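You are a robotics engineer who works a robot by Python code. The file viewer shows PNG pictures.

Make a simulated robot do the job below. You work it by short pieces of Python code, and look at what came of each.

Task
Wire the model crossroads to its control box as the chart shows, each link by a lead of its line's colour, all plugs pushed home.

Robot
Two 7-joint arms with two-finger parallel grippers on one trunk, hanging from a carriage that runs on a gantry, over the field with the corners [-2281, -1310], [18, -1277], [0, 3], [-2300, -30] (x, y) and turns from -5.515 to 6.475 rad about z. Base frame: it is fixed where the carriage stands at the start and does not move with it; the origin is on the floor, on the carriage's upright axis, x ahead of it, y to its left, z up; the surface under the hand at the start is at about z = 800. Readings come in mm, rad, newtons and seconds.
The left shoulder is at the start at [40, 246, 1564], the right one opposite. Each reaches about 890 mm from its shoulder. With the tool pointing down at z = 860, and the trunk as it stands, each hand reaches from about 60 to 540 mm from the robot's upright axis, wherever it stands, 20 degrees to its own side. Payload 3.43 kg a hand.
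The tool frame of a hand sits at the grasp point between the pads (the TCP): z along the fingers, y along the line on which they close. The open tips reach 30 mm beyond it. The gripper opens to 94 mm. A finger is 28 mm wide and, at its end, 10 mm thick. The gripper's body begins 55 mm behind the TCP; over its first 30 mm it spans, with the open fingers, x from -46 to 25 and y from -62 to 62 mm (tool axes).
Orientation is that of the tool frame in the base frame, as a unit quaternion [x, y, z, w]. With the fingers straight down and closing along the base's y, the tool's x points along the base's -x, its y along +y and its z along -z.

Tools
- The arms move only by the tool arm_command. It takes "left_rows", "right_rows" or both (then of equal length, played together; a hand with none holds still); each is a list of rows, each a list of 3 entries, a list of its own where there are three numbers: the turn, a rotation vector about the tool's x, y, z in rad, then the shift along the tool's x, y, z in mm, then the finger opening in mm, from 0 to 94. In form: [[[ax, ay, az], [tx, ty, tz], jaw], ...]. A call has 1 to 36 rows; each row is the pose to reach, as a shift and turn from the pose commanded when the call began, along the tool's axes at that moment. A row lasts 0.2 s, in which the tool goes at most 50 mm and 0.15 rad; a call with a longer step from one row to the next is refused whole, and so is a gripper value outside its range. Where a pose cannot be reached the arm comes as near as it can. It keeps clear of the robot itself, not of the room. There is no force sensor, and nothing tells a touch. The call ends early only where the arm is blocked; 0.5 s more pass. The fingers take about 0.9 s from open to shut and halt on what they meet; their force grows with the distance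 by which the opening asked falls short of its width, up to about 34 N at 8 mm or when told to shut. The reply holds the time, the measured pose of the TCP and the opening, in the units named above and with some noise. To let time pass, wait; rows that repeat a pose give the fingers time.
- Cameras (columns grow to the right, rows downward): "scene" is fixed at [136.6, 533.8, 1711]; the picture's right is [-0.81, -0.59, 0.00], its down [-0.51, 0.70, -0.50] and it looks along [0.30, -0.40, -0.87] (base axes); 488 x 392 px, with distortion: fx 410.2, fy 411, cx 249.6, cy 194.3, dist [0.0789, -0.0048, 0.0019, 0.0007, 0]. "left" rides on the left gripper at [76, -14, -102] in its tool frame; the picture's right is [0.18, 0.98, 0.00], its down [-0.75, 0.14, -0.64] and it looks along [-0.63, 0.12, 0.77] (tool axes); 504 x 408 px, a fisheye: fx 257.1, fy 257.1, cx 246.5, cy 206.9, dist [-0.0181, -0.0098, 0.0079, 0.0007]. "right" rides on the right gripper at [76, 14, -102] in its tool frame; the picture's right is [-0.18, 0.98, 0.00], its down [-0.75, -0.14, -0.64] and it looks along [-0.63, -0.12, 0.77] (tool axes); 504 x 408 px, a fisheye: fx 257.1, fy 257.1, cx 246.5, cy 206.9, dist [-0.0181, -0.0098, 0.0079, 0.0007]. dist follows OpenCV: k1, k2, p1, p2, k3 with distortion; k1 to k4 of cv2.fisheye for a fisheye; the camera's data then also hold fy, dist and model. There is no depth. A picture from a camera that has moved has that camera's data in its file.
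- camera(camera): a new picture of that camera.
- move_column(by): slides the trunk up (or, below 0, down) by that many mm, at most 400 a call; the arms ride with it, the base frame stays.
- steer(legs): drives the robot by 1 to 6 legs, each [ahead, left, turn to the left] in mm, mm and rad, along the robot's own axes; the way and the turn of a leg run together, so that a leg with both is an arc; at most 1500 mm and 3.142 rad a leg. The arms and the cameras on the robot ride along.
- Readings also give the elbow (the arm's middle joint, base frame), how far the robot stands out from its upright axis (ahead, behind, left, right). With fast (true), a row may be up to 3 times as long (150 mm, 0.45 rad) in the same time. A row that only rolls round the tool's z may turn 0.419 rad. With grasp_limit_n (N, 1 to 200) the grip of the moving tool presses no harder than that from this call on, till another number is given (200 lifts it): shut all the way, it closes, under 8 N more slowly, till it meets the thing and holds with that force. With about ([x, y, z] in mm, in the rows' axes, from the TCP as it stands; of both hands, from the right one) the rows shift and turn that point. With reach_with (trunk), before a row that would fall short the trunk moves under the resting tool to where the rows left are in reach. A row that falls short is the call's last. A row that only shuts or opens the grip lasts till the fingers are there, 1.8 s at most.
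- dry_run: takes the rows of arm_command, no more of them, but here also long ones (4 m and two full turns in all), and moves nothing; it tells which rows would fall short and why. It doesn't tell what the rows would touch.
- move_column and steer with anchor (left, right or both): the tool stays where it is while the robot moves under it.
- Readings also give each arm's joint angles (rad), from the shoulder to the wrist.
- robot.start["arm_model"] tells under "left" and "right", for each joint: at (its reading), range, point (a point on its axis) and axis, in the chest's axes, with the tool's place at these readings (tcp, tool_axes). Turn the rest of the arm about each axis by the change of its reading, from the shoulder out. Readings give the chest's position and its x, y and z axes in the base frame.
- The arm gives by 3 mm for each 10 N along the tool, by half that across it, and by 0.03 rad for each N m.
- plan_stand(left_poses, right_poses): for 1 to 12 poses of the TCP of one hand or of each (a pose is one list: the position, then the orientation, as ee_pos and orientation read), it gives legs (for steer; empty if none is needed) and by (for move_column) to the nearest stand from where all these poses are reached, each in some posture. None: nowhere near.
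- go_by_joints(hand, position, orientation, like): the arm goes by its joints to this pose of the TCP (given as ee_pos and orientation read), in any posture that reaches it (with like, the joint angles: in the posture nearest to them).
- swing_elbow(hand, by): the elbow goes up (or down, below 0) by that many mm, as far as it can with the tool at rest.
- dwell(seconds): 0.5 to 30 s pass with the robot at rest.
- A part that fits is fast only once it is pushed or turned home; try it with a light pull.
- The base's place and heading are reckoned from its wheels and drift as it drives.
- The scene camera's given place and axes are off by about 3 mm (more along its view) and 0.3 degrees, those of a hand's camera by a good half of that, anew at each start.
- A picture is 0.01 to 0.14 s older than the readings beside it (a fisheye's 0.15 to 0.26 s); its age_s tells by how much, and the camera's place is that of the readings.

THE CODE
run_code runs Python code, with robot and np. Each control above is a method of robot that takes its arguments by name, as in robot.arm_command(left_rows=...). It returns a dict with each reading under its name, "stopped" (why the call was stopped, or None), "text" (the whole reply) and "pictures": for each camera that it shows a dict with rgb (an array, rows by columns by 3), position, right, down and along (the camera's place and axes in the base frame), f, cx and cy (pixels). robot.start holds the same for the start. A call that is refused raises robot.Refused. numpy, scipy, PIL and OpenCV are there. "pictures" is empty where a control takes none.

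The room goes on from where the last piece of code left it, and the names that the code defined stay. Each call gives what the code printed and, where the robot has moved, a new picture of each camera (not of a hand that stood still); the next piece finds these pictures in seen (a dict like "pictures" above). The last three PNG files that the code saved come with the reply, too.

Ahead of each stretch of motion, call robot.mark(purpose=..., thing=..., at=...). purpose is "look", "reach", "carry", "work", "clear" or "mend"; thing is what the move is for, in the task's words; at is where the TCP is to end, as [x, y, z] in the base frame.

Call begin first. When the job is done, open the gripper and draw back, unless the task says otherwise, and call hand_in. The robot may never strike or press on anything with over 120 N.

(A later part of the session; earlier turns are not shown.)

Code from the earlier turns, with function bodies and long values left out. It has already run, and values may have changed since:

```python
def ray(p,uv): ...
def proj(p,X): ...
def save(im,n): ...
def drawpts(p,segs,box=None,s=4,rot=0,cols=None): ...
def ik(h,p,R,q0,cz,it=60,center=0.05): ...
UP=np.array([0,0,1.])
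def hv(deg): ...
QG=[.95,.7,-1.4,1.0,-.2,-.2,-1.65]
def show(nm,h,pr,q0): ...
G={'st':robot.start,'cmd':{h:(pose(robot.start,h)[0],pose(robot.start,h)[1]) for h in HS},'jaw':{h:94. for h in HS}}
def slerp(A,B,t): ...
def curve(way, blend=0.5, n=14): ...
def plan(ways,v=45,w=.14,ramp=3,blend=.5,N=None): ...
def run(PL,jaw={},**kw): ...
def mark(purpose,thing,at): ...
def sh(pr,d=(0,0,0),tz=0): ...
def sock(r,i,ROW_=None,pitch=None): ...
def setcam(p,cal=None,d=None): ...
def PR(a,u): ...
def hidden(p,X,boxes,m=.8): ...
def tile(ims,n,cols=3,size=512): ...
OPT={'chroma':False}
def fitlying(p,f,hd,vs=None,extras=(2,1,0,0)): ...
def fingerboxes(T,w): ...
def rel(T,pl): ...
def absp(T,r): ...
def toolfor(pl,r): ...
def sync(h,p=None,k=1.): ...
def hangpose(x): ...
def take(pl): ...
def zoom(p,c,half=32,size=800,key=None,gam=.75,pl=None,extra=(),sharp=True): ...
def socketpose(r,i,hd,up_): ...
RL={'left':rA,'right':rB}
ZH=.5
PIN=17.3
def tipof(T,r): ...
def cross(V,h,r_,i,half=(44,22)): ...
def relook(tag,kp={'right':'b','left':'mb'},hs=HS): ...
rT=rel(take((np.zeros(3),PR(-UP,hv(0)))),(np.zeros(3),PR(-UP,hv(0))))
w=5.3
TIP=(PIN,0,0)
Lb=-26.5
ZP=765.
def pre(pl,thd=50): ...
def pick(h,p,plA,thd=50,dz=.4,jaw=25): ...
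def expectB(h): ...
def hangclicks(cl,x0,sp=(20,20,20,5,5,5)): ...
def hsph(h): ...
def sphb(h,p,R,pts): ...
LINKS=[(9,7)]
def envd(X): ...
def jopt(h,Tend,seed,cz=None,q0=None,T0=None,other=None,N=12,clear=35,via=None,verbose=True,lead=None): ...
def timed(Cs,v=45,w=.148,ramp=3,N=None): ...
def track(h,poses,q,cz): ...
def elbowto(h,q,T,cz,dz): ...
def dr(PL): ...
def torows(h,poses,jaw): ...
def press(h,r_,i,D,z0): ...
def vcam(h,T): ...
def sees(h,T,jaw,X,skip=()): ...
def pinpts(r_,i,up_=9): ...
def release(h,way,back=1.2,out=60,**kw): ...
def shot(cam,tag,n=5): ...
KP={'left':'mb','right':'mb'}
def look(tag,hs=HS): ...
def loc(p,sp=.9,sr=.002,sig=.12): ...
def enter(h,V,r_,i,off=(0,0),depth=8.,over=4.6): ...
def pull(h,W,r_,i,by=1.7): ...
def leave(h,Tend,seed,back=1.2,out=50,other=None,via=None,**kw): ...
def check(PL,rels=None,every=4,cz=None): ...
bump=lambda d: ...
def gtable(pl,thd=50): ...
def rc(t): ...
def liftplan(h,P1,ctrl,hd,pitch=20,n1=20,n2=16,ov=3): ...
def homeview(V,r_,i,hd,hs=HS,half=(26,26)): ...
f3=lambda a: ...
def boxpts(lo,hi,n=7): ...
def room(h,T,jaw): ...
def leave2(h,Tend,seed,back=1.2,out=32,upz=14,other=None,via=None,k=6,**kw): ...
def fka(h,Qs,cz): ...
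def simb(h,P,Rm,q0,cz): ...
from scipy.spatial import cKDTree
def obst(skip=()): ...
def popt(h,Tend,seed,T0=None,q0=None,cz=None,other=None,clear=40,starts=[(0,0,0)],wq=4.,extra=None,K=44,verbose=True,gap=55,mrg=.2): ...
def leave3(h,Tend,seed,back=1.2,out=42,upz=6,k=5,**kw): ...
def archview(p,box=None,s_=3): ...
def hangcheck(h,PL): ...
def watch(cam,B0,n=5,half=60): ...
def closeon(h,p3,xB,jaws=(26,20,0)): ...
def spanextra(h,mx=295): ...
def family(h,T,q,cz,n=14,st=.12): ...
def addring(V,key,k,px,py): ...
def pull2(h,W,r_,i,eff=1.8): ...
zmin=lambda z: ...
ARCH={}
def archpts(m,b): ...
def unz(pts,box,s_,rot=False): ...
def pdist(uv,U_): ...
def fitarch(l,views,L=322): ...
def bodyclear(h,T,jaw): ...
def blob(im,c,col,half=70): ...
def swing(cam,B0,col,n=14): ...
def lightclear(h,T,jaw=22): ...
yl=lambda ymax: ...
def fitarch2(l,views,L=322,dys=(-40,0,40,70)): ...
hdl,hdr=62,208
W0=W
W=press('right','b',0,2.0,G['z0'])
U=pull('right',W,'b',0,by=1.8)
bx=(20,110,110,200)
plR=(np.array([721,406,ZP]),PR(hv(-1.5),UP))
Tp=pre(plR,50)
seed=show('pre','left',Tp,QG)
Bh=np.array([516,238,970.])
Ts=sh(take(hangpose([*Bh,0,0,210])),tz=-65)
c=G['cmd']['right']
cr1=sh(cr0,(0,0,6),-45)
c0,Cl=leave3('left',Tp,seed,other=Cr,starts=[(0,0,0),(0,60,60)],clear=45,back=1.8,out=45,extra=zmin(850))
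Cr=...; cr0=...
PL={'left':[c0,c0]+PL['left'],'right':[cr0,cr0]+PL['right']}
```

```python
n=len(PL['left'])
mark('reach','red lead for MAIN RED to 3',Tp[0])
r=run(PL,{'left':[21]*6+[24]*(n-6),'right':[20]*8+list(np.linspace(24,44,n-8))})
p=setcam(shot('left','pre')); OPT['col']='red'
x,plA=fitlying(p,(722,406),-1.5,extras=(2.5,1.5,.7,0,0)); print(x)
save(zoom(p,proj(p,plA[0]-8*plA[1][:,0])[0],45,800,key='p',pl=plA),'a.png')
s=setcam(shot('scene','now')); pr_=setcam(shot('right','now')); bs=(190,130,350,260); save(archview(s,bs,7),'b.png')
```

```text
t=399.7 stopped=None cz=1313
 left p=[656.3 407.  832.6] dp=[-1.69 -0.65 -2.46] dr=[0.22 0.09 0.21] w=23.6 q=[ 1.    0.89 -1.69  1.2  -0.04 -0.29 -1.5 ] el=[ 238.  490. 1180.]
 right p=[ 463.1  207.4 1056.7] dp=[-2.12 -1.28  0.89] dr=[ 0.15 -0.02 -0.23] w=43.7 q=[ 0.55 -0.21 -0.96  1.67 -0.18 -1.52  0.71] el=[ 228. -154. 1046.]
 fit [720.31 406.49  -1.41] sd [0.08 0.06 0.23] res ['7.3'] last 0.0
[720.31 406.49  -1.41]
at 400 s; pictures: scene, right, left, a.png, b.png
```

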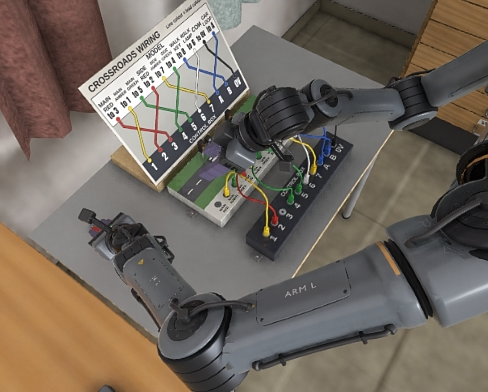

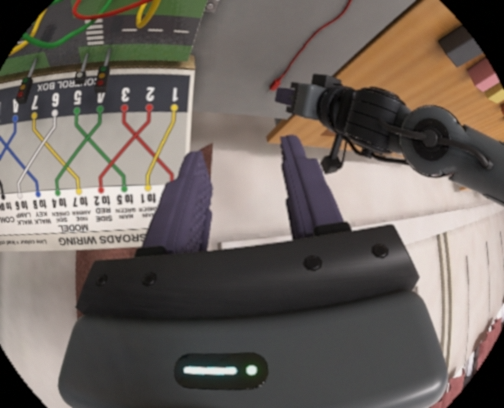

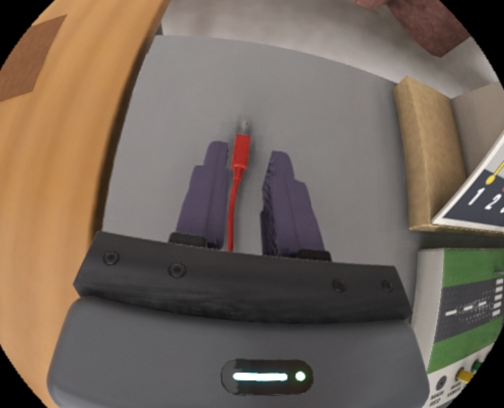

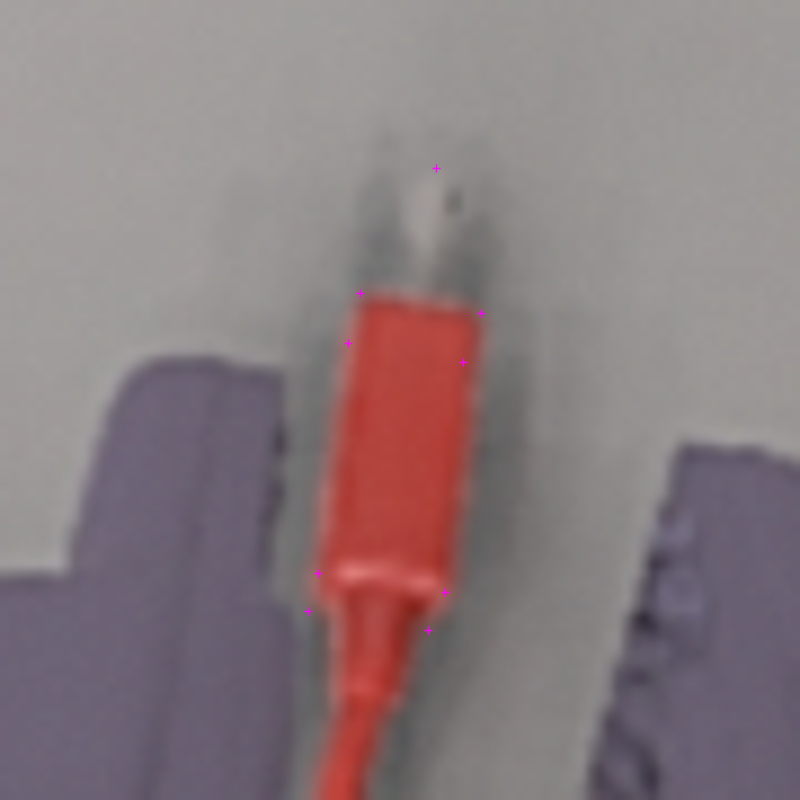

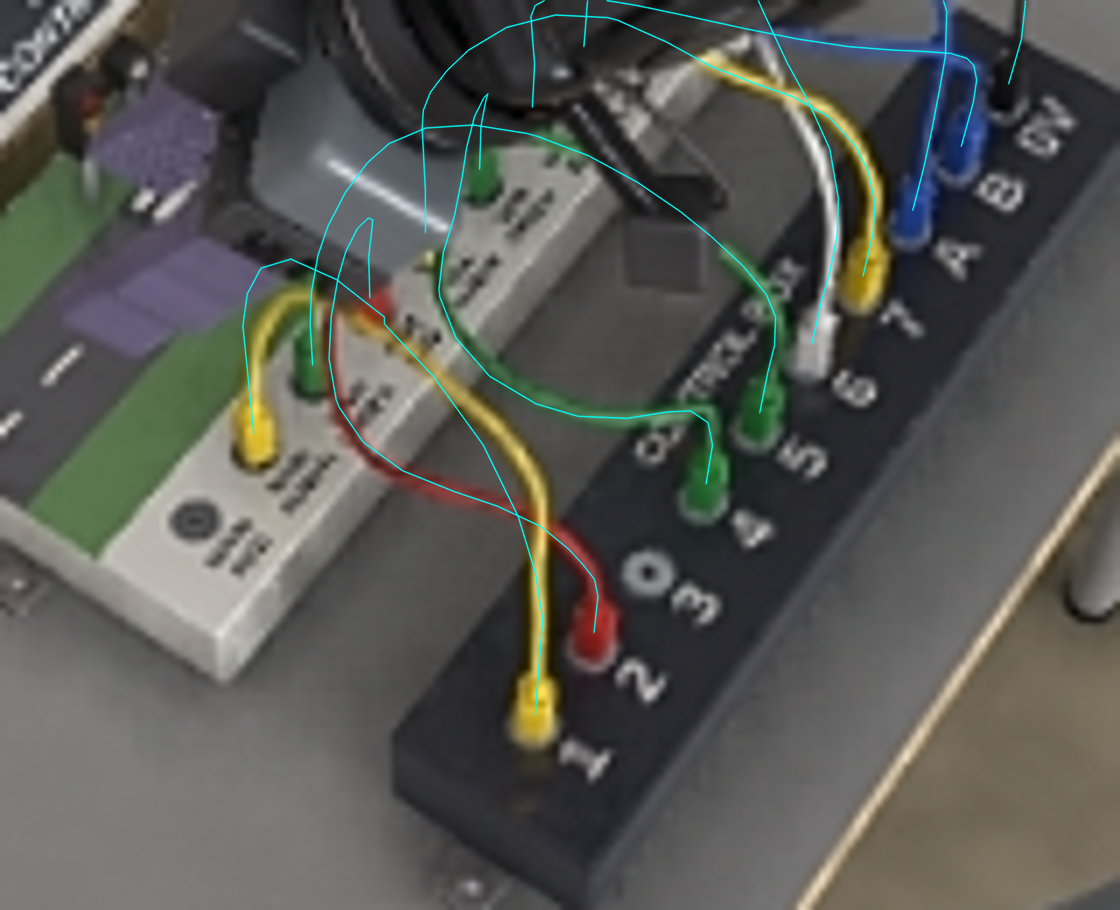

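```python
def pln(p_,a_,b_): n_=np.cross(np.ravel(ray(p_,a_)),np.ravel(ray(p_,b_))); n_/=np.linalg.norm(n_); return n_,n_@p_['position']
n1,d1=pln(p,(158,8),(94,200)); n2,d2=pln(s,(0,222),(196,392))
for x_ in (500,600,700): print('bench edge',np.linalg.solve(np.array([n1,n2,[1,0,0]]),[d1,d2,x_]))
print(p['T'][0],G['cmd']['left'][0])
a=plA[1][:,0]; g=gtable((plA[0]-.6*a,plA[1])); print(g[0],dr({'left':[g]}))
```

```text
bench edge [500.   534.96 731.18]
bench edge [600.   533.2  737.45]
bench edge [700.   531.43 743.72]
[656.32 406.97 832.8 ] [657.99 407.65 835.06]
[683.5  407.4  790.56] every row is in reach
at 400 s; pictures: scene
```

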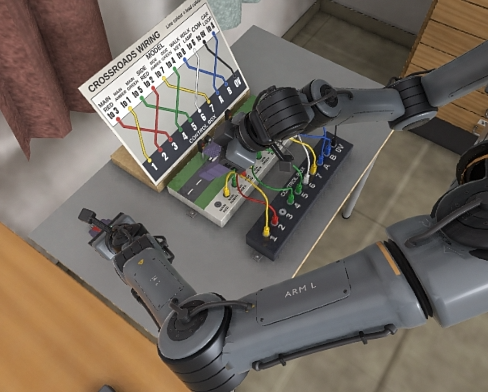

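```python
mark('reach','red lead for MAIN RED to 3',g[0])
q=pick('left',p,(plA[0]-.6*a,plA[1]),thd=50,dz=.1,jaw=24)
pl=absp(q['T'],RL['left']); save(zoom(q,proj(q,pl[0]-4*pl[1][:,0])[0],50,800,key='g',pl=pl),'a.png')
bl=(40,0,200,80); save(archview(pr_,bl,8),'b.png')
```

```text
t=401.9 stopped=None cz=1313
 left p=[685.9 407.7 792.6] dp=[2.4  0.3  1.94] dr=[0.12 0.05 0.08] w=10.8 q=[ 0.95  0.7  -1.68  0.88 -0.01 -0.15 -1.5 ] el=[ 264.  440. 1150.]
 right p=[ 462.9  207.3 1056.6] dp=[-2.32 -1.38  0.79] dr=[ 0.19 -0.01 -0.33] w=43.7 q=[ 0.55 -0.21 -0.96  1.67 -0.18 -1.52  0.71] el=[ 228. -154. 1046.]
[685.46 408.07 791.96] [ 2.97  0.   43.58]
at 402 s; pictures: scene, left, a.png, b.png
```

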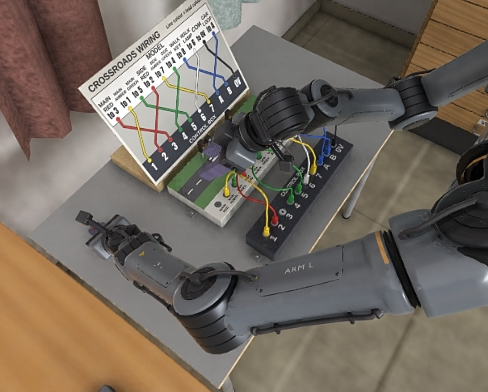

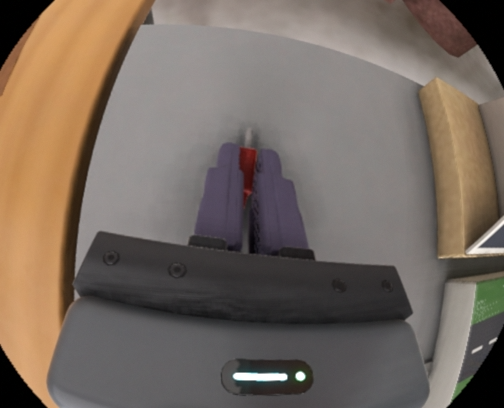

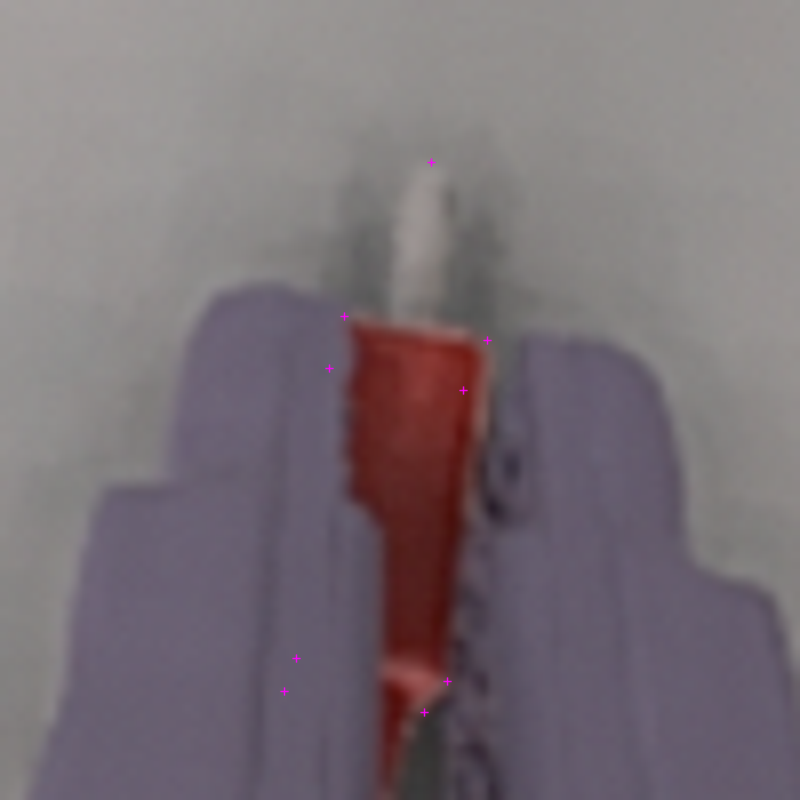

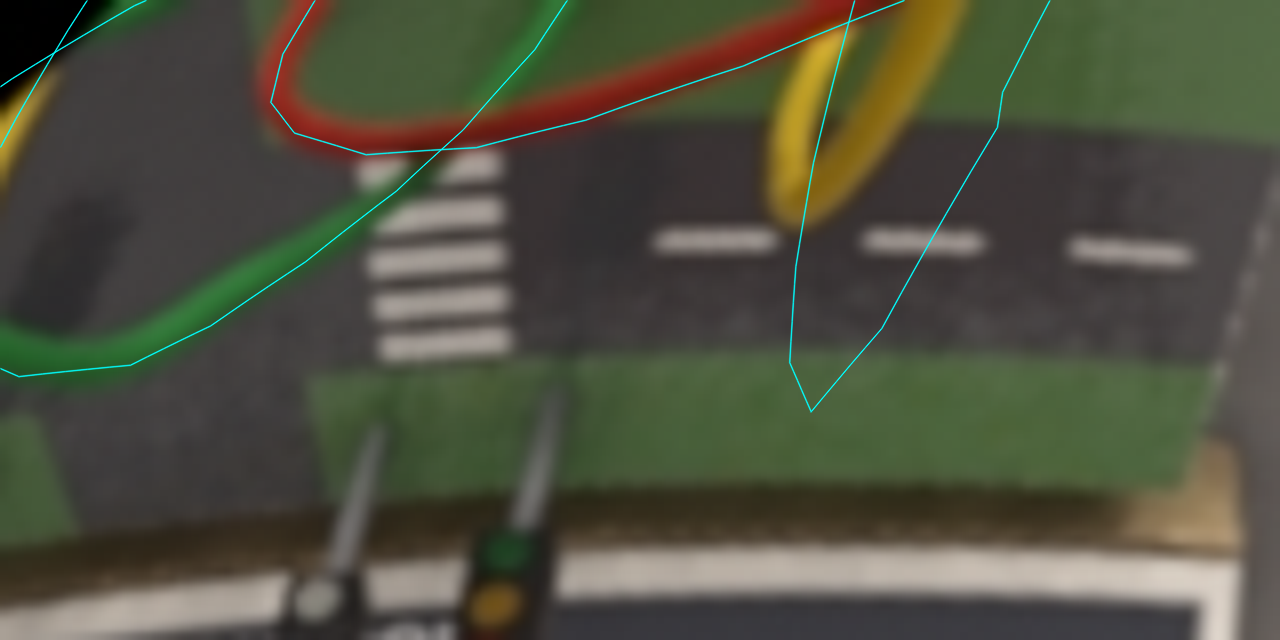

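```python
RL['left']=(RL['left'][0]-RL['left'][1][:,0]*.3,RL['left'][1])
fitarch2((1,0),[(s,unz([(253,400),(258,345),(280,305),(315,298),(360,320),(420,362),(480,412),(525,465),(541,520),(541,600),(538,665)],bs,7)),(pr_,unz([(830,45),(800,100),(790,160),(797,208),(850,150),(900,80),(935,10)],bl,8))],dys=(0,-20,20))
cz=G['st']['chest position'][2]
A_=Bh+np.array([0,0,0])+85*hv(-60)+UP*351
PL=liftplan('left',(555,385,1150),[(612,305,A_[2]),A_],-60,n1=19,n2=17)
hangcheck('left',PL); check(PL,every=4); print(dr(PL))
for hd in (50,60,70,80):
    T=toolfor(socketpose('m',0,hd,PIN+9),RL['left']); Th=toolfor(socketpose('m',0,hd,0),RL['left'])
    q_,e,m,el=ik('left',*T,[1.15,.5,-1.6,.96,-1.15,.5,0],cz,it=40,center=0)
    print(hd,bodyclear('left',T,11),bodyclear('left',Th,21),q_.round(2),'m %.2f'%m,sees('left',T,11,pinpts('b',2)))
for hd in (165,172,180,188,195,205,215):
    T=toolfor(socketpose('b',2,hd,PIN+9),rT); Th=toolfor(socketpose('b',2,hd,0),rT)
    q_,e,m,el=ik('right',*T,[.7,.1,-1.8,1.7,.3,-1.5,1.3],cz,it=40,center=0)
    print(hd,bodyclear('right',T,11),bodyclear('right',Th,21),q_.round(2),'m %.2f'%m,sees('right',T,11,pinpts('m',0)))
```

```text
cost 4.6 len 321
[[499, 146, 835], [496, 145, 864], [490, 144, 892], [478, 147, 918], [461, 151, 940], [437, 157, 956], [409, 161, 961], [382, 163, 953], [363, 168, 933], [354, 175, 906], [352, 179, 878], [351, 180, 849]]
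max step 42.940165098878616
[([471, 398, 770], 225, 9), ([472, 397, 791], 225, 31), ([480, 391, 843], 220, 83), ([496, 376, 913], 210, 152), ([511, 347, 950], 192, 189), ([520, 308, 953], 163, 181), ([520, 271, 953], 133, 164), ([517, 246, 953], 110, 157), ([516, 238, 953], 103, 156)]
0  | [684. 407. 791.] [ 0.9  0.7 -1.7  0.9  0.  -0.2 -1.5]
4  | [672. 406. 834.] [ 1.   0.8 -1.7  1.1 -0.  -0.2 -1.5]
8  | [603. 400. 958.] [ 1.1  1.2 -1.7  1.7  0.1 -0.4 -1.6]
12  | [ 530.  393. 1094.] [ 1.1  1.6 -1.6  2.1  0.1 -0.4 -1.7]
16  | [ 514.  391. 1159.] [ 1.2  1.7 -1.5  2.3 -0.1 -0.4 -1.6]
20  | [ 529.  373. 1260.] [ 1.4  1.7 -1.3  2.2 -0.5 -0.2 -1.4]
24  | [ 551.  302. 1333.] [ 1.5  1.4 -1.1  2.  -0.7  0.1 -1.4]
28  | [ 543.  220. 1333.] [ 1.5  1.3 -1.1  2.  -0.7  0.3 -1.5]
32  | [ 538.  200. 1333.] [ 1.5  1.2 -1.2  2.  -0.7  0.4 -1.6]
left err 0 margin 0.25 clear [ -1   2  10  23  42  67  97 131 168 196 204 213 225 238 249 258 264 273 288 311 332 344 352 354 353 353 354 357 360 362 364 364 364]
rows 33 gap 88
every row is in reach
50 {'fingers': 25, 'body': 67, 'rear': 92, 'cam': 154} {'fingers': 24, 'body': 62, 'rear': 85, 'cam': 150} [ 1.29  0.28 -2.    0.59 -1.33  0.91 -0.43] m 0.13 in view True hidden [0 0 0 0] nearest lead 28 uv [177. 178.]
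60 {'fingers': 28, 'body': 67, 'rear': 91, 'cam': 157} {'fingers': 27, 'body': 64, 'rear': 86, 'cam': 154} [ 1.23  0.49 -1.72  0.85 -1.26  0.66 -0.19] m 0.21 in view True hidden [0 0 0 0] nearest lead 26 uv [155. 172.]
70 {'fingers': 31, 'body': 56, 'rear': 82, 'cam': 158} {'fingers': 30, 'body': 59, 'rear': 76, 'cam': 156} [ 1.14  0.63 -1.55  1.05 -1.17  0.52  0.03] m 0.29 in view True hidden [0 0 0 0] nearest lead 24 uv [134. 165.]
80 {'fingers': 32, 'body': 45, 'rear': 71, 'cam': 148} {'fingers': 32, 'body': 48, 'rear': 65, 'cam': 157} [ 1.03  0.74 -1.41  1.22 -1.08  0.4   0.22] m 0.38 in view True hidden [0 0 0 0] nearest lead 22 uv [113. 157.]
165 {'fingers': 15, 'body': 16, 'rear': 45, 'cam': 101} {'fingers': 8, 'body': 5, 'rear': 31, 'cam': 100} [ 0.75 -0.04 -1.86  1.63  0.51 -1.83  1.55] m 0.18 in view True hidden [0 0 0 0] nearest lead 10 uv [351. 144.]
172 {'fingers': 13, 'body': 22, 'rear': 51, 'cam': 109} {'fingers': 9, 'body': 12, 'rear': 38, 'cam': 106} [ 0.76  0.01 -1.87  1.69  0.47 -1.76  1.5 ] m 0.25 in view True hidden [0 0 0 0] nearest lead 13 uv [336. 150.]
180 {'fingers': 10, 'body': 29, 'rear': 57, 'cam': 115} {'fingers': 10, 'body': 21, 'rear': 46, 'cam': 112} [ 0.76  0.07 -1.86  1.75  0.42 -1.67  1.44] m 0.34 in view True hidden [0 0 0 0] nearest lead 4 uv [319. 155.]
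188 {'fingers': 7, 'body': 35, 'rear': 64, 'cam': 117} {'fingers': 8, 'body': 20, 'rear': 49, 'cam': 113} [ 0.76  0.14 -1.84  1.81  0.36 -1.57  1.37] m 0.44 in view True hidden [0 0 0 0] nearest lead 3 uv [301. 160.]
195 {'fingers': 5, 'body': 29, 'rear': 59, 'cam': 113} {'fingers': 7, 'body': 13, 'rear': 43, 'cam': 109} [ 0.74  0.19 -1.81  1.85  0.31 -1.48  1.3 ] m 0.53 in view True hidden [1 1 1 1] nearest lead 11 uv [285. 164.]
205 {'fingers': 5, 'body': 21, 'rear': 51, 'cam': 103} {'fingers': 6, 'body': 4, 'rear': 34, 'cam': 101} [ 0.69  0.28 -1.73  1.9   0.21 -1.34  1.18] m 0.61 in view True hidden [1 1 1 1] nearest lead 23 uv [263. 168.]
215 {'fingers': 3, 'body': 13, 'rear': 44, 'cam': 91} {'fingers': 2, 'body': 1, 'rear': 25, 'cam': 89} [ 0.61  0.35 -1.6   1.93  0.03 -1.2   1.08] m 0.58 in view True hidden [0 1 1 0] nearest lead 25 uv [240. 171.]
at 402 s; pictures: scene
```

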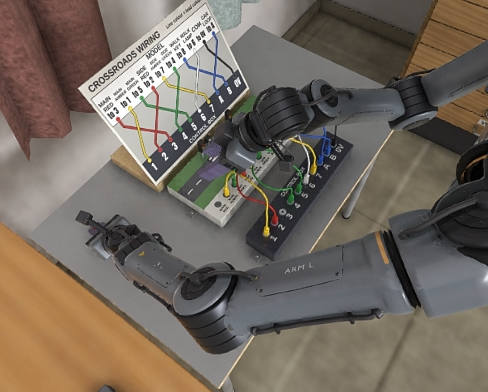

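```python
mark('carry','red lead for MAIN RED to 3',PL['left'][-1][0])
run(PL)
B0,hd0=expectB('left'); print(B0,hd0)
U_=swing('right',B0,'red',n=18)
V=relook('hang',KP,('right',)); p=V['right']
c=blob(p['rgb'],proj(p,B0)[0],'red'); print(c,proj(p,B0))
save(p['rgb'],'b.png')
if np.isfinite(c).all(): save(zoom(p,c,45,800,key='h'),'a.png')
```

```text
t=408.8 stopped=None cz=1315
 left p=[ 537.3  198.9 1333.5] dp=[-0.29 -1.52  0.2 ] dr=[-0.01 -0.12  0.18] w=10.8 q=[ 1.51  1.24 -1.13  1.98 -0.69  0.36 -1.56] el=[ 175.  559. 1319.]
 right p=[ 463.2  207.9 1056.7] dp=[-2.02 -0.78  0.89] dr=[ 0.05  0.33 -0.22] w=43.7 q=[ 0.55 -0.21 -0.96  1.66 -0.18 -1.52  0.71] el=[ 225. -152. 1046.]
[516. 238. 970.] -60.000000000000085
[[232.5, 132.5], [234.1, 131.7], [235.2, 130.1], [236.4, 129.4], [236.9, 129.3], [236.9, 129.3], [236.9, 129.3], [236.9, 129.3], [236.9, 129.3], [236.9, 129.3], [236.9, 129.3], [236.9, 129.3], [236.9, 129.3], [236.9, 129.3], [236.9, 129.3], [236.9, 129.3], [236.9, 129.3], [236.9, 129.3]]
  loc right no rings
[236.89 129.29] [[242.65 109.38]]
at 411 s; pictures: scene, left, b.png, a.png
```

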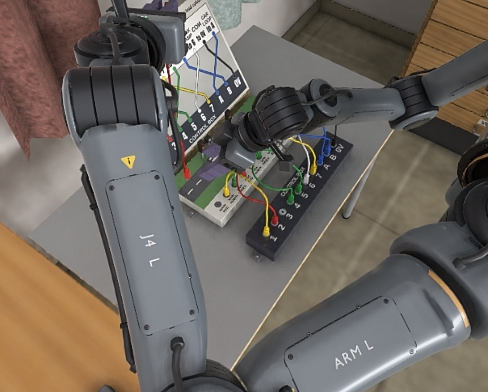

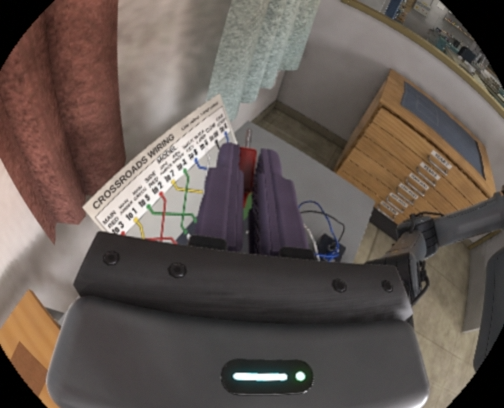

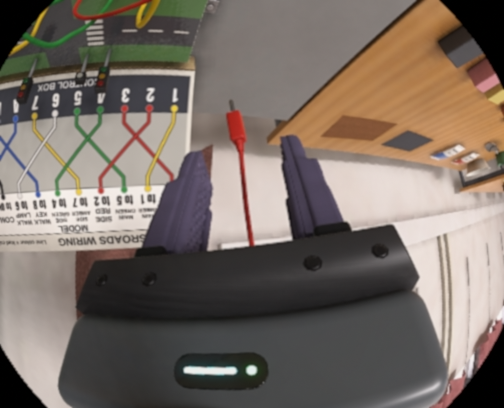

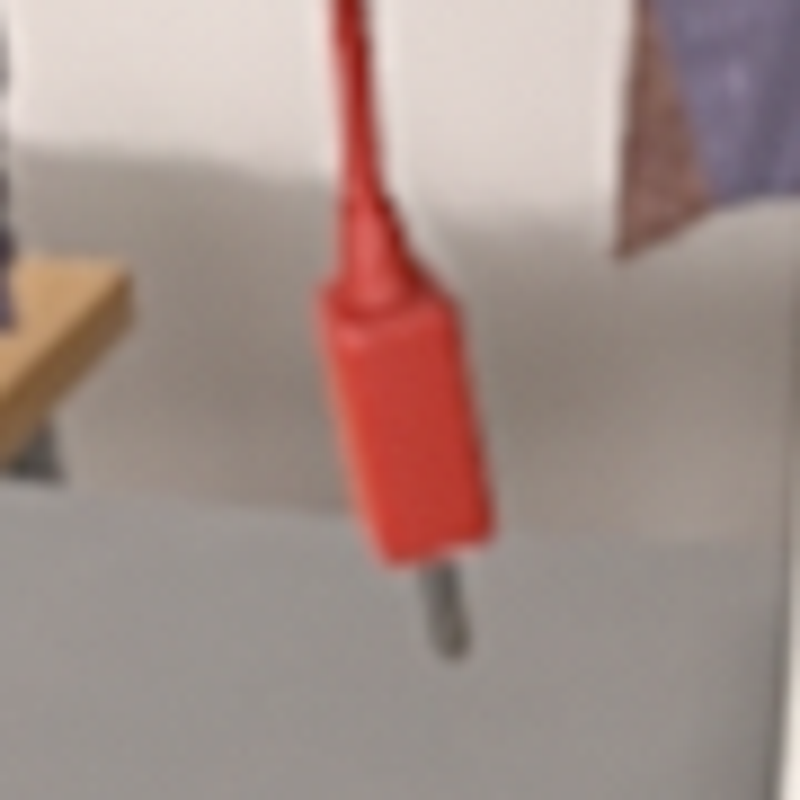

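```python
c1_=[('h',456,662,TIP),('h',390,569,(0,-w,w)),('h',495,539,(0,w,w)),('h',341,336,(Lb,-w,w)),('h',456,306,(Lb,w,w)),('h',319,291,(Lb,-w,-w))]
xB=hangclicks(c1_,[*B0,0,0,215],sp=(10,10,4,3,3,10))
s=setcam(shot('scene','now'))
tile([zoom(p,c,45,800,key='h',pl=hangpose(xB)),zoom(s,proj(s,xB[:3]+UP*10)[0],20,800,key='s',pl=hangpose(xB))],'a.png',2,800)
```

```text
clicks [529.72 234.75 966.53  -2.29  -2.94 213.52] sd [2.71 1.16 1.85 0.78 1.31 1.89] 
  res [ 0.1 -0.1 -0.  -0.  -0.1 -0.1 -0.2 -0.   0.2 -0.   0.1  0.3]
at 411 s; pictures: a.png
```

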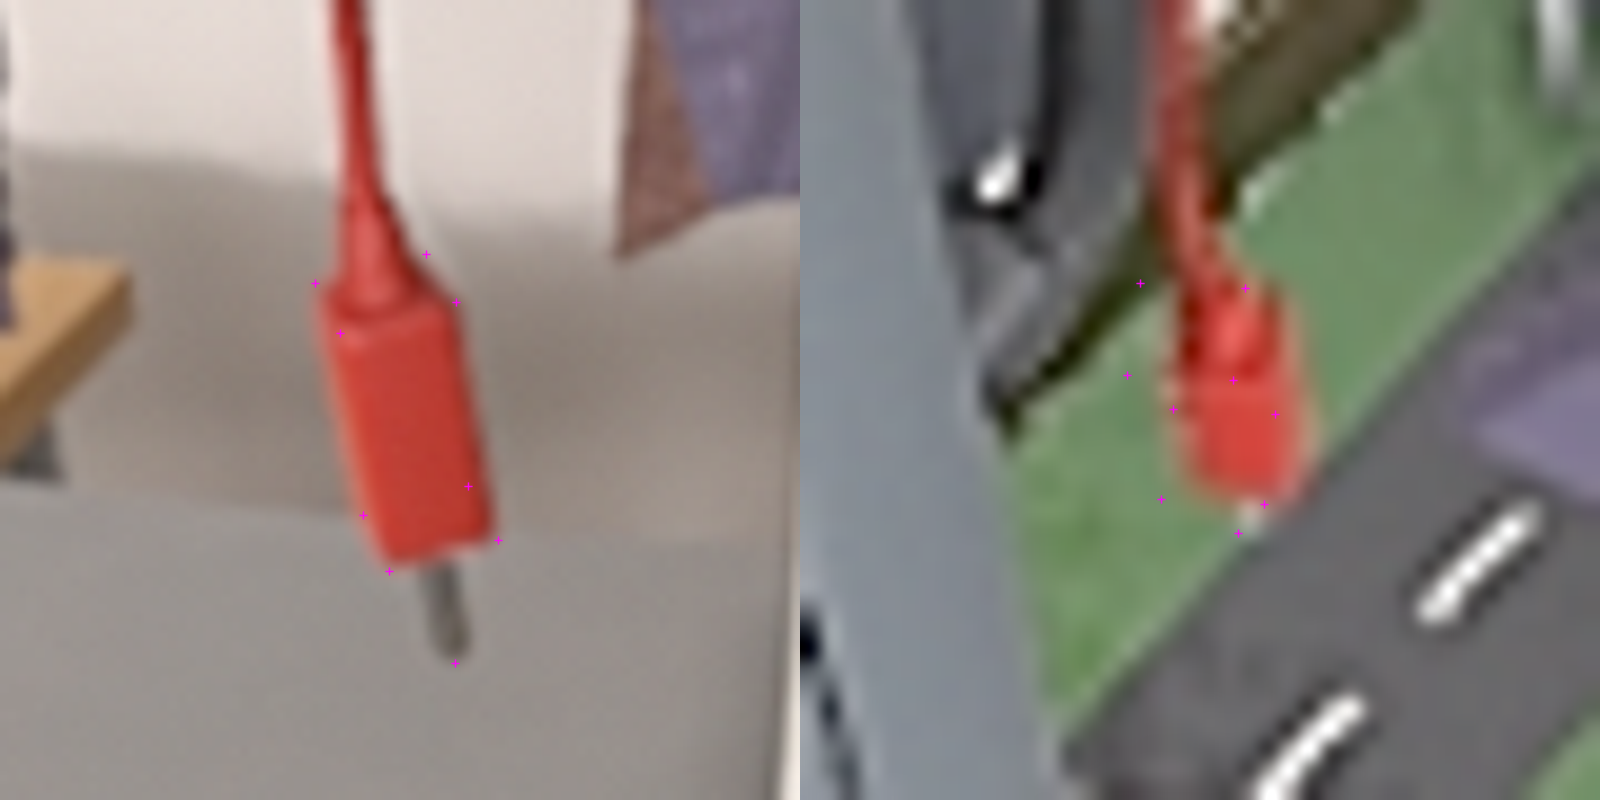

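```python
d_=xB[:3]-p['position']; xB[:3]-=4.5*d_/np.linalg.norm(d_); xB[3:5]*=.6; xB[5]=212.5
sync('right',p,.8)
T=take(hangpose(xB)); print(T[0],bodyclear('right',T,36))
PL=plan({'right':[T]},v=22,w=.06,ramp=2.5); print(dr(PL))
mark('reach','free plug of the red lead',T[0])
run(PL,{'right':[36]*len(PL['right'])})
V=relook('hang3',KP,('right',)); p3=V['right']; pl=hangpose(xB)
save(zoom(p3,proj(p3,pl[0]+UP*3)[0],50,800,key='h3',pl=pl),'a.png')
```

```text
[ 510.86  225.09 1004.66] {'fingers': 90, 'body': 87, 'rear': 90, 'cam': 43}
every row is in reach
t=412.4 stopped=None cz=1315
 left p=[ 537.3  198.9 1333.3] dp=[-0.29 -1.52 -0.  ] dr=[ 0.05 -0.08  0.37] w=10.8 q=[ 1.51  1.24 -1.13  1.98 -0.69  0.36 -1.56] el=[ 175.  559. 1319.]
 right p=[ 511.7  226.5 1004.8] dp=[0.84 1.41 0.14] dr=[-0.11  0.   -0.34] w=35.8 q=[ 0.62 -0.22 -0.99  1.41 -0.17 -1.3   0.69] el=[ 244. -148. 1063.]
  loc right no rings
at 412 s; pictures: scene, right, a.png
```

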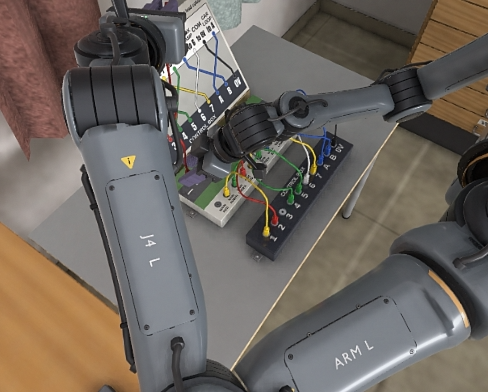

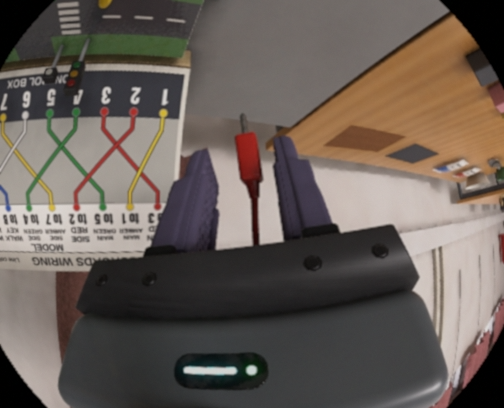

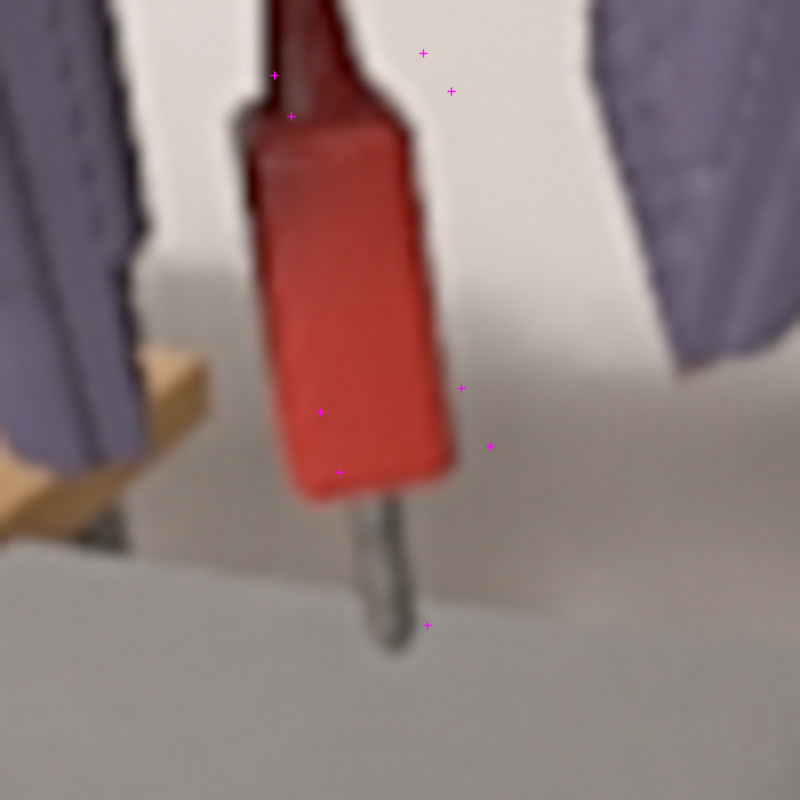

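```python
c3_=[('h3',394,654,TIP),('h3',302,504,(0,-w,w)),('h3',455,474,(0,w,w)),('h3',251,155,(Lb,-w,w)),('h3',412,125,(Lb,w,w))]
xa=hangclicks(c3_,xB,sp=(4,4,3,2,2,5))
print(rel(p3['T'],hangpose(xa))[0]-rT[0])
U_=swing('right',xa[:3],'red',n=4); print(blob(p3['rgb'],proj(p3,xa[:3])[0],'red'))
```

```text
clicks [521.79 234.27 968.38  -1.12  -3.08 213.82] sd [1.42 0.73 0.78 0.71 1.14 2.37] 
  res [-0.   0.1 -0.4 -0.   0.3 -0.3 -0.2  0.3  0.3 -0.1]
[ 3.56  3.62 -2.4 ]
[[248.6, 154.9], [248.7, 155.0], [248.7, 155.0], [248.8, 154.9]]
[248.65 154.85]
at 412 s; pictures: none, as the robot has not moved
```

```python
xc=xa.copy(); d_=xc[:3]-p3['position']; xc[:3]+=.5*d_/np.linalg.norm(d_)
p4,im=closeon('right',p3,xc); save(im,'a.png')
```

```text
trim [-5.12  0.95 -0.84]
t=414.3 stopped=None cz=1315
 left p=[ 537.3  199.  1333.3] dp=[-0.29 -1.42 -0.  ] dr=[ 0.05 -0.08  0.37] w=10.8 q=[ 1.51  1.24 -1.13  1.98 -0.69  0.36 -1.56] el=[ 175.  559. 1319.]
 right p=[ 507.4  226.7 1004.3] dp=[1.67 0.66 0.48] dr=[-0.18  0.06  0.15] w=10.9 q=[ 0.62 -0.21 -0.99  1.42 -0.18 -1.3   0.69] el=[ 243. -148. 1057.]
  loc right no rings
at 414 s; pictures: scene, right, a.png
```

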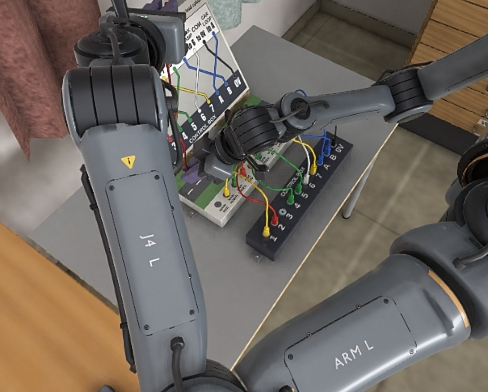

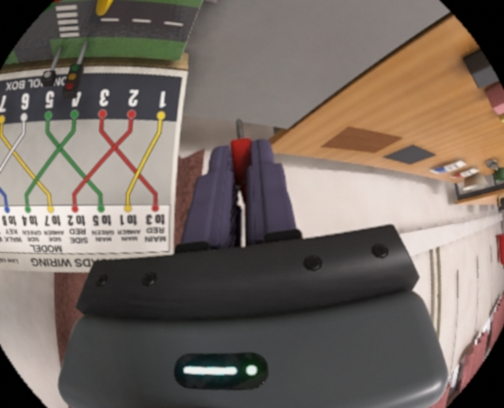

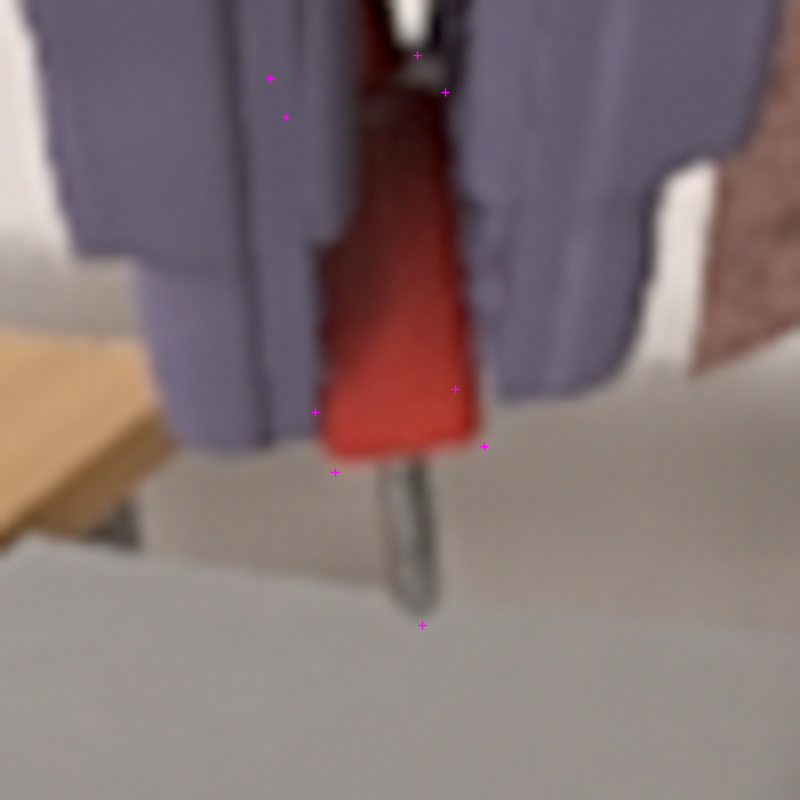

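```python
RL['right']=(RL['right'][0]+np.array([-1.2,0,1.0]),RL['right'][1])
cz=G['st']['chest position'][2]; hdl,hdr=70,187
Tl=toolfor(socketpose('m',0,hdl,PIN+9),RL['left']); Tr=toolfor(socketpose('b',2,hdr,PIN+9),RL['right'])
Cred=ARCH[(3,1)]
for hd in (178,182,185,188,191):
    T=toolfor(socketpose('b',2,hd,PIN+3),RL['right']); pc=vcam('right',T); uv=proj(pc,pinpts('m',0,3)); Uc=proj(pc,Cred[-30:]); o_=np.argsort(Uc[:,1])
    print(hd,uv[:,0].round(),(uv[:,0]-np.interp(uv[:,1],Uc[o_,1],Uc[o_,0])).round(1),hidden(pc,pinpts('m',0,3),fingerboxes(T,11),1.5).astype(int))
c=G['cmd']['right']
Cr=curve([c,(np.array([420,190,1055.]),slerp(c[1],Tr[1],.05)),(np.array([305,125,1010.]),slerp(c[1],Tr[1],.25)),(Tr[0]+[-32,0,42],slerp(c[1],Tr[1],.8)),Tr],.5)
Cl=popt('left',Tl,[1.14,.63,-1.55,1.05,-1.17,.52,.03],other=Cr,starts=[(0,0,0),(0,60,0),(40,40,-40)],extra=spanextra('left'),wq=3,mrg=.25,gap=65)
PL=timed({'left':Cl,'right':Cr}); check(PL,RL,every=2); print(dr(PL))
tree=cKDTree(obst())
print([min(bodyclear('right',T,11).values()) for T in PL['right']]); print([int(tree.query(np.array([absp(T,RL['right'])[0]+absp(T,RL['right'])[1][:,0]*s_ for s_ in (17,0,-20,-40)]))[0].min()) for T in PL['right']]); print([min(bodyclear('left',T,11).values()) for T in PL['left'][-8:]])
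```

```text
178 [324. 325. 326. 328.] [18.2 18.1 17.4 16. ] [0 0 0 0]
182 [315. 316. 317. 319.] [9.4 9.3 8.4 6.9] [0 0 0 0]
185 [309. 309. 311. 312.] [2.9 2.8 1.9 0.3] [0 0 0 0]
188 [302. 302. 304. 305.] [-3.3 -3.5 -4.5 -6.1] [0 0 0 0]
191 [295. 296. 297. 298.] [ -9.5  -9.7 -10.8 -12.4] [0 0 0 0]
start (0, 0, 0) cost 5.7 rows 21 short 0 other 110 margin 0.24 mid [ 531.  229. 1093.] q [ 1.1   0.62 -1.47  1.02 -1.23  0.47 -0.01]
start (0, 60, 0) cost 5.7 rows 21 short 0 other 109 margin 0.24 mid [ 532.  229. 1092.] q [ 1.1   0.62 -1.47  1.02 -1.23  0.47 -0.01]
start (40, 40, -40) cost 5.7 rows 21 short 0 other 110 margin 0.24 mid [ 532.  228. 1093.] q [ 1.1   0.62 -1.47  1.02 -1.23  0.47 -0.02]
0  | [ 538.  201. 1330.] [ 1.5  1.2 -1.1  2.  -0.7  0.4 -1.6] | [ 504.  225. 1005.] [ 0.6 -0.2 -1.   1.4 -0.2 -1.3  0.7] span 304
2  | [ 538.  205. 1297.] [ 1.5  1.2 -1.2  2.  -0.7  0.3 -1.4] | [ 480.  215. 1019.] [ 0.6 -0.2 -1.   1.6 -0.2 -1.4  0.7] span 258
4  | [ 537.  211. 1253.] [ 1.4  1.2 -1.2  2.  -0.8  0.3 -1.2] | [ 449.  202. 1036.] [ 0.5 -0.1 -1.   1.7 -0.2 -1.5  0.7] span 204
6  | [ 536.  218. 1209.] [ 1.4  1.2 -1.2  2.  -0.9  0.3 -1.1] | [ 415.  186. 1043.] [ 0.5 -0.1 -1.1  1.8 -0.1 -1.6  0.8] span 174
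8  | [ 535.  223. 1165.] [ 1.4  1.2 -1.2  1.9 -0.9  0.3 -0.9] | [ 382.  168. 1039.] [ 0.5 -0.  -1.2  1.9 -0.1 -1.6  0.9] span 168
10  | [ 533.  227. 1121.] [ 1.3  1.1 -1.3  1.8 -1.   0.3 -0.8] | [ 351.  151. 1027.] [ 0.5  0.1 -1.3  2.  -0.1 -1.7  1. ] span 178
12  | [ 531.  230. 1077.] [ 1.3  1.1 -1.3  1.8 -1.   0.3 -0.6] | [ 324.  134. 1009.] [ 0.6  0.1 -1.4  2.1 -0.1 -1.7  1.1] span 196
14  | [ 528.  233. 1033.] [ 1.3  1.  -1.3  1.7 -1.1  0.3 -0.5] | [307. 122. 984.] [ 0.7  0.2 -1.5  2.1 -0.1 -1.7  1.3] span 209
16  | [524. 234. 988.] [ 1.2  0.9 -1.4  1.5 -1.1  0.3 -0.3] | [303. 114. 954.] [ 0.7  0.2 -1.6  2.1 -0.  -1.7  1.4] span 212
18  | [520. 230. 943.] [ 1.2  0.9 -1.4  1.4 -1.2  0.4 -0.2] | [305. 109. 924.] [ 0.7  0.2 -1.7  2.  -0.  -1.7  1.5] span 207
20  | [514. 219. 898.] [ 1.1  0.7 -1.4  1.2 -1.2  0.4 -0.1] | [316. 106. 894.] [ 0.7  0.2 -1.8  1.9  0.  -1.6  1.6] span 189
22  | [508. 208. 863.] [ 1.1  0.6 -1.5  1.  -1.2  0.5 -0. ] | [332. 106. 873.] [ 0.7  0.1 -1.8  1.8  0.  -1.6  1.6] span 167
23  | [507. 207. 860.] [ 1.1  0.6 -1.5  1.  -1.2  0.5 -0. ] | [333. 106. 871.] [ 0.7  0.1 -1.8  1.8  0.  -1.6  1.6] span 165
left err 0 margin 0.24 clear [362 350 330 309 287 266 246 226 206 187 168 150 133 116 101  89  77  68  60  51  43  22   9   6]
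right err 0 margin 0.19 clear [50 58 71 68 59 50 40 33 24 22 20 25 31 38 44 43 38 34 28 20 14 12  9  7]
rows 24 gap 110
every row is in reach
[44, 52, 65, 74, 68, 61, 55, 51, 48, 47, 49, 52, 54, 53, 52, 49, 47, 40, 30, 21, 15, 14, 10, 9]
[101, 95, 85, 76, 66, 57, 46, 38, 30, 26, 26, 31, 39, 47, 54, 51, 47, 45, 42, 38, 31, 23, 22, 23]
[84, 75, 66, 57, 48, 38, 32, 31]
at 414 s; pictures: scene
```

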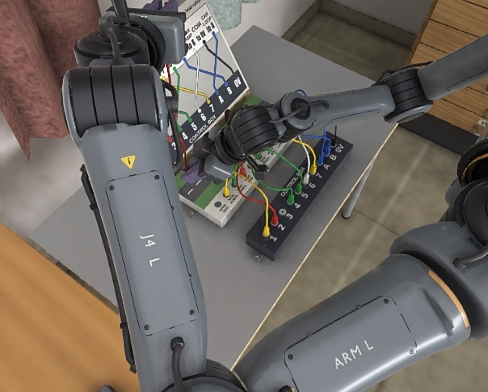

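```python
hdr=181; Tr=toolfor(socketpose('b',2,hdr,PIN+9),RL['right'])
Cr=curve([c,(np.array([420,190,1062.]),slerp(c[1],Tr[1],.04)),(np.array([305,125,1015.]),slerp(c[1],Tr[1],.2)),(Tr[0]+[-32,0,42],slerp(c[1],Tr[1],.72)),Tr],.5)
Cl=popt('left',Tl,[1.14,.63,-1.55,1.05,-1.17,.52,.03],other=Cr,starts=[(0,0,0)],extra=spanextra('left'),wq=3,mrg=.25,gap=65)
PL=timed({'left':Cl,'right':Cr}); check(PL,RL,every=4)
t1=dr({h:P+[sh(P[-1],(0,0,-17)),sh(P[-1],(0,0,-34))] for h,P in PL.items()}); print(t1)
cl_r=[min(bodyclear('right',T,11).values()) for T in PL['right']]; print(cl_r)
if t1.startswith('every row is in reach') and min(cl_r)>=7:
    mark('carry','red lead to MAIN RED and 3',Tl[0])
    run(PL)
    V=relook('hover',KP)
    tile(cross(V,'left','m',0)+cross(V,'right','b',2,half=(44,28)),'a.png',2,800)
```

```text
start (0, 0, 0) cost 5.7 rows 21 short 0 other 108 margin 0.24 mid [ 531.  229. 1093.] q [ 1.1   0.62 -1.47  1.02 -1.23  0.47 -0.01]
0  | [ 538.  201. 1330.] [ 1.5  1.2 -1.1  2.  -0.7  0.4 -1.6] | [ 504.  225. 1005.] [ 0.6 -0.2 -1.   1.4 -0.2 -1.3  0.7] span 304
4  | [ 537.  211. 1253.] [ 1.4  1.2 -1.2  2.  -0.8  0.3 -1.2] | [ 447.  201. 1042.] [ 0.5 -0.1 -1.   1.7 -0.2 -1.5  0.7] span 200
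8  | [ 535.  223. 1166.] [ 1.4  1.2 -1.2  1.9 -0.9  0.3 -0.9] | [ 376.  165. 1043.] [ 0.5 -0.  -1.2  2.  -0.1 -1.7  0.9] span 169
12  | [ 530.  230. 1077.] [ 1.3  1.1 -1.3  1.8 -1.   0.3 -0.6] | [ 319.  131. 1008.] [ 0.6  0.1 -1.4  2.1 -0.1 -1.7  1.2] span 202
16  | [523. 234. 989.] [ 1.2  0.9 -1.4  1.5 -1.1  0.3 -0.3] | [303. 114. 949.] [ 0.7  0.2 -1.7  2.  -0.  -1.7  1.5] span 212
20  | [513. 219. 898.] [ 1.1  0.7 -1.4  1.2 -1.2  0.4 -0.1] | [318. 108. 892.] [ 0.7  0.1 -1.8  1.9  0.  -1.7  1.7] span 187
23  | [507. 207. 860.] [ 1.1  0.6 -1.5  1.  -1.2  0.5 -0. ] | [333. 108. 871.] [ 0.7  0.1 -1.8  1.8  0.1 -1.7  1.7] span 165
left err 0 margin 0.24 clear [362 350 330 309 287 266 246 226 206 187 168 150 133 116 101  89  77  68  59  51  43  22   9   6]
right err 0 margin 0.19 clear [50 59 74 69 60 52 43 36 28 26 26 31 36 42 47 41 37 32 25 18 14 12  9  7]
rows 24 gap 108
every row is in reach
[45, 53, 68, 75, 70, 65, 60, 56, 53, 53, 55, 57, 57, 55, 52, 48, 47, 37, 27, 20, 15, 15, 12, 11]
t=419.6 stopped=None cz=1315
 left p=[507.8 206.6 861.9] dp=[0.47 0.06 1.73] dr=[ 0.08 -0.29  0.04] w=10.8 q=[ 1.1   0.63 -1.47  1.03 -1.22  0.47 -0.  ] el=[ 305.  419. 1185.]
 right p=[333.4 107.7 869.9] dp=[ 0.18 -0.42 -1.5 ] dr=[ 0.   -0.35  0.34] w=10.8 q=[ 0.72  0.1  -1.75  1.76 -0.01 -1.64  1.74] el=[ 261. -250. 1058.]
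  loc left [508.44 207.18 861.73] d [ 0.53 -0.05 -0.15] [ 0.   -0.01  0.  ] rms 0.01 m0 
  loc right [333.23 108.11 869.27] d [ 0.07 -0.46  0.17] [-0.01 -0.   -0.  ] rms 0.01 b2 
left tip-hole [ 1.41  0.6  10.03] axis [ 0.01 -0.   -1.  ]
right tip-hole [0.25 0.1  6.46] axis [ 0. -0. -1.]
at 420 s; pictures: scene, right, left, a.png
```

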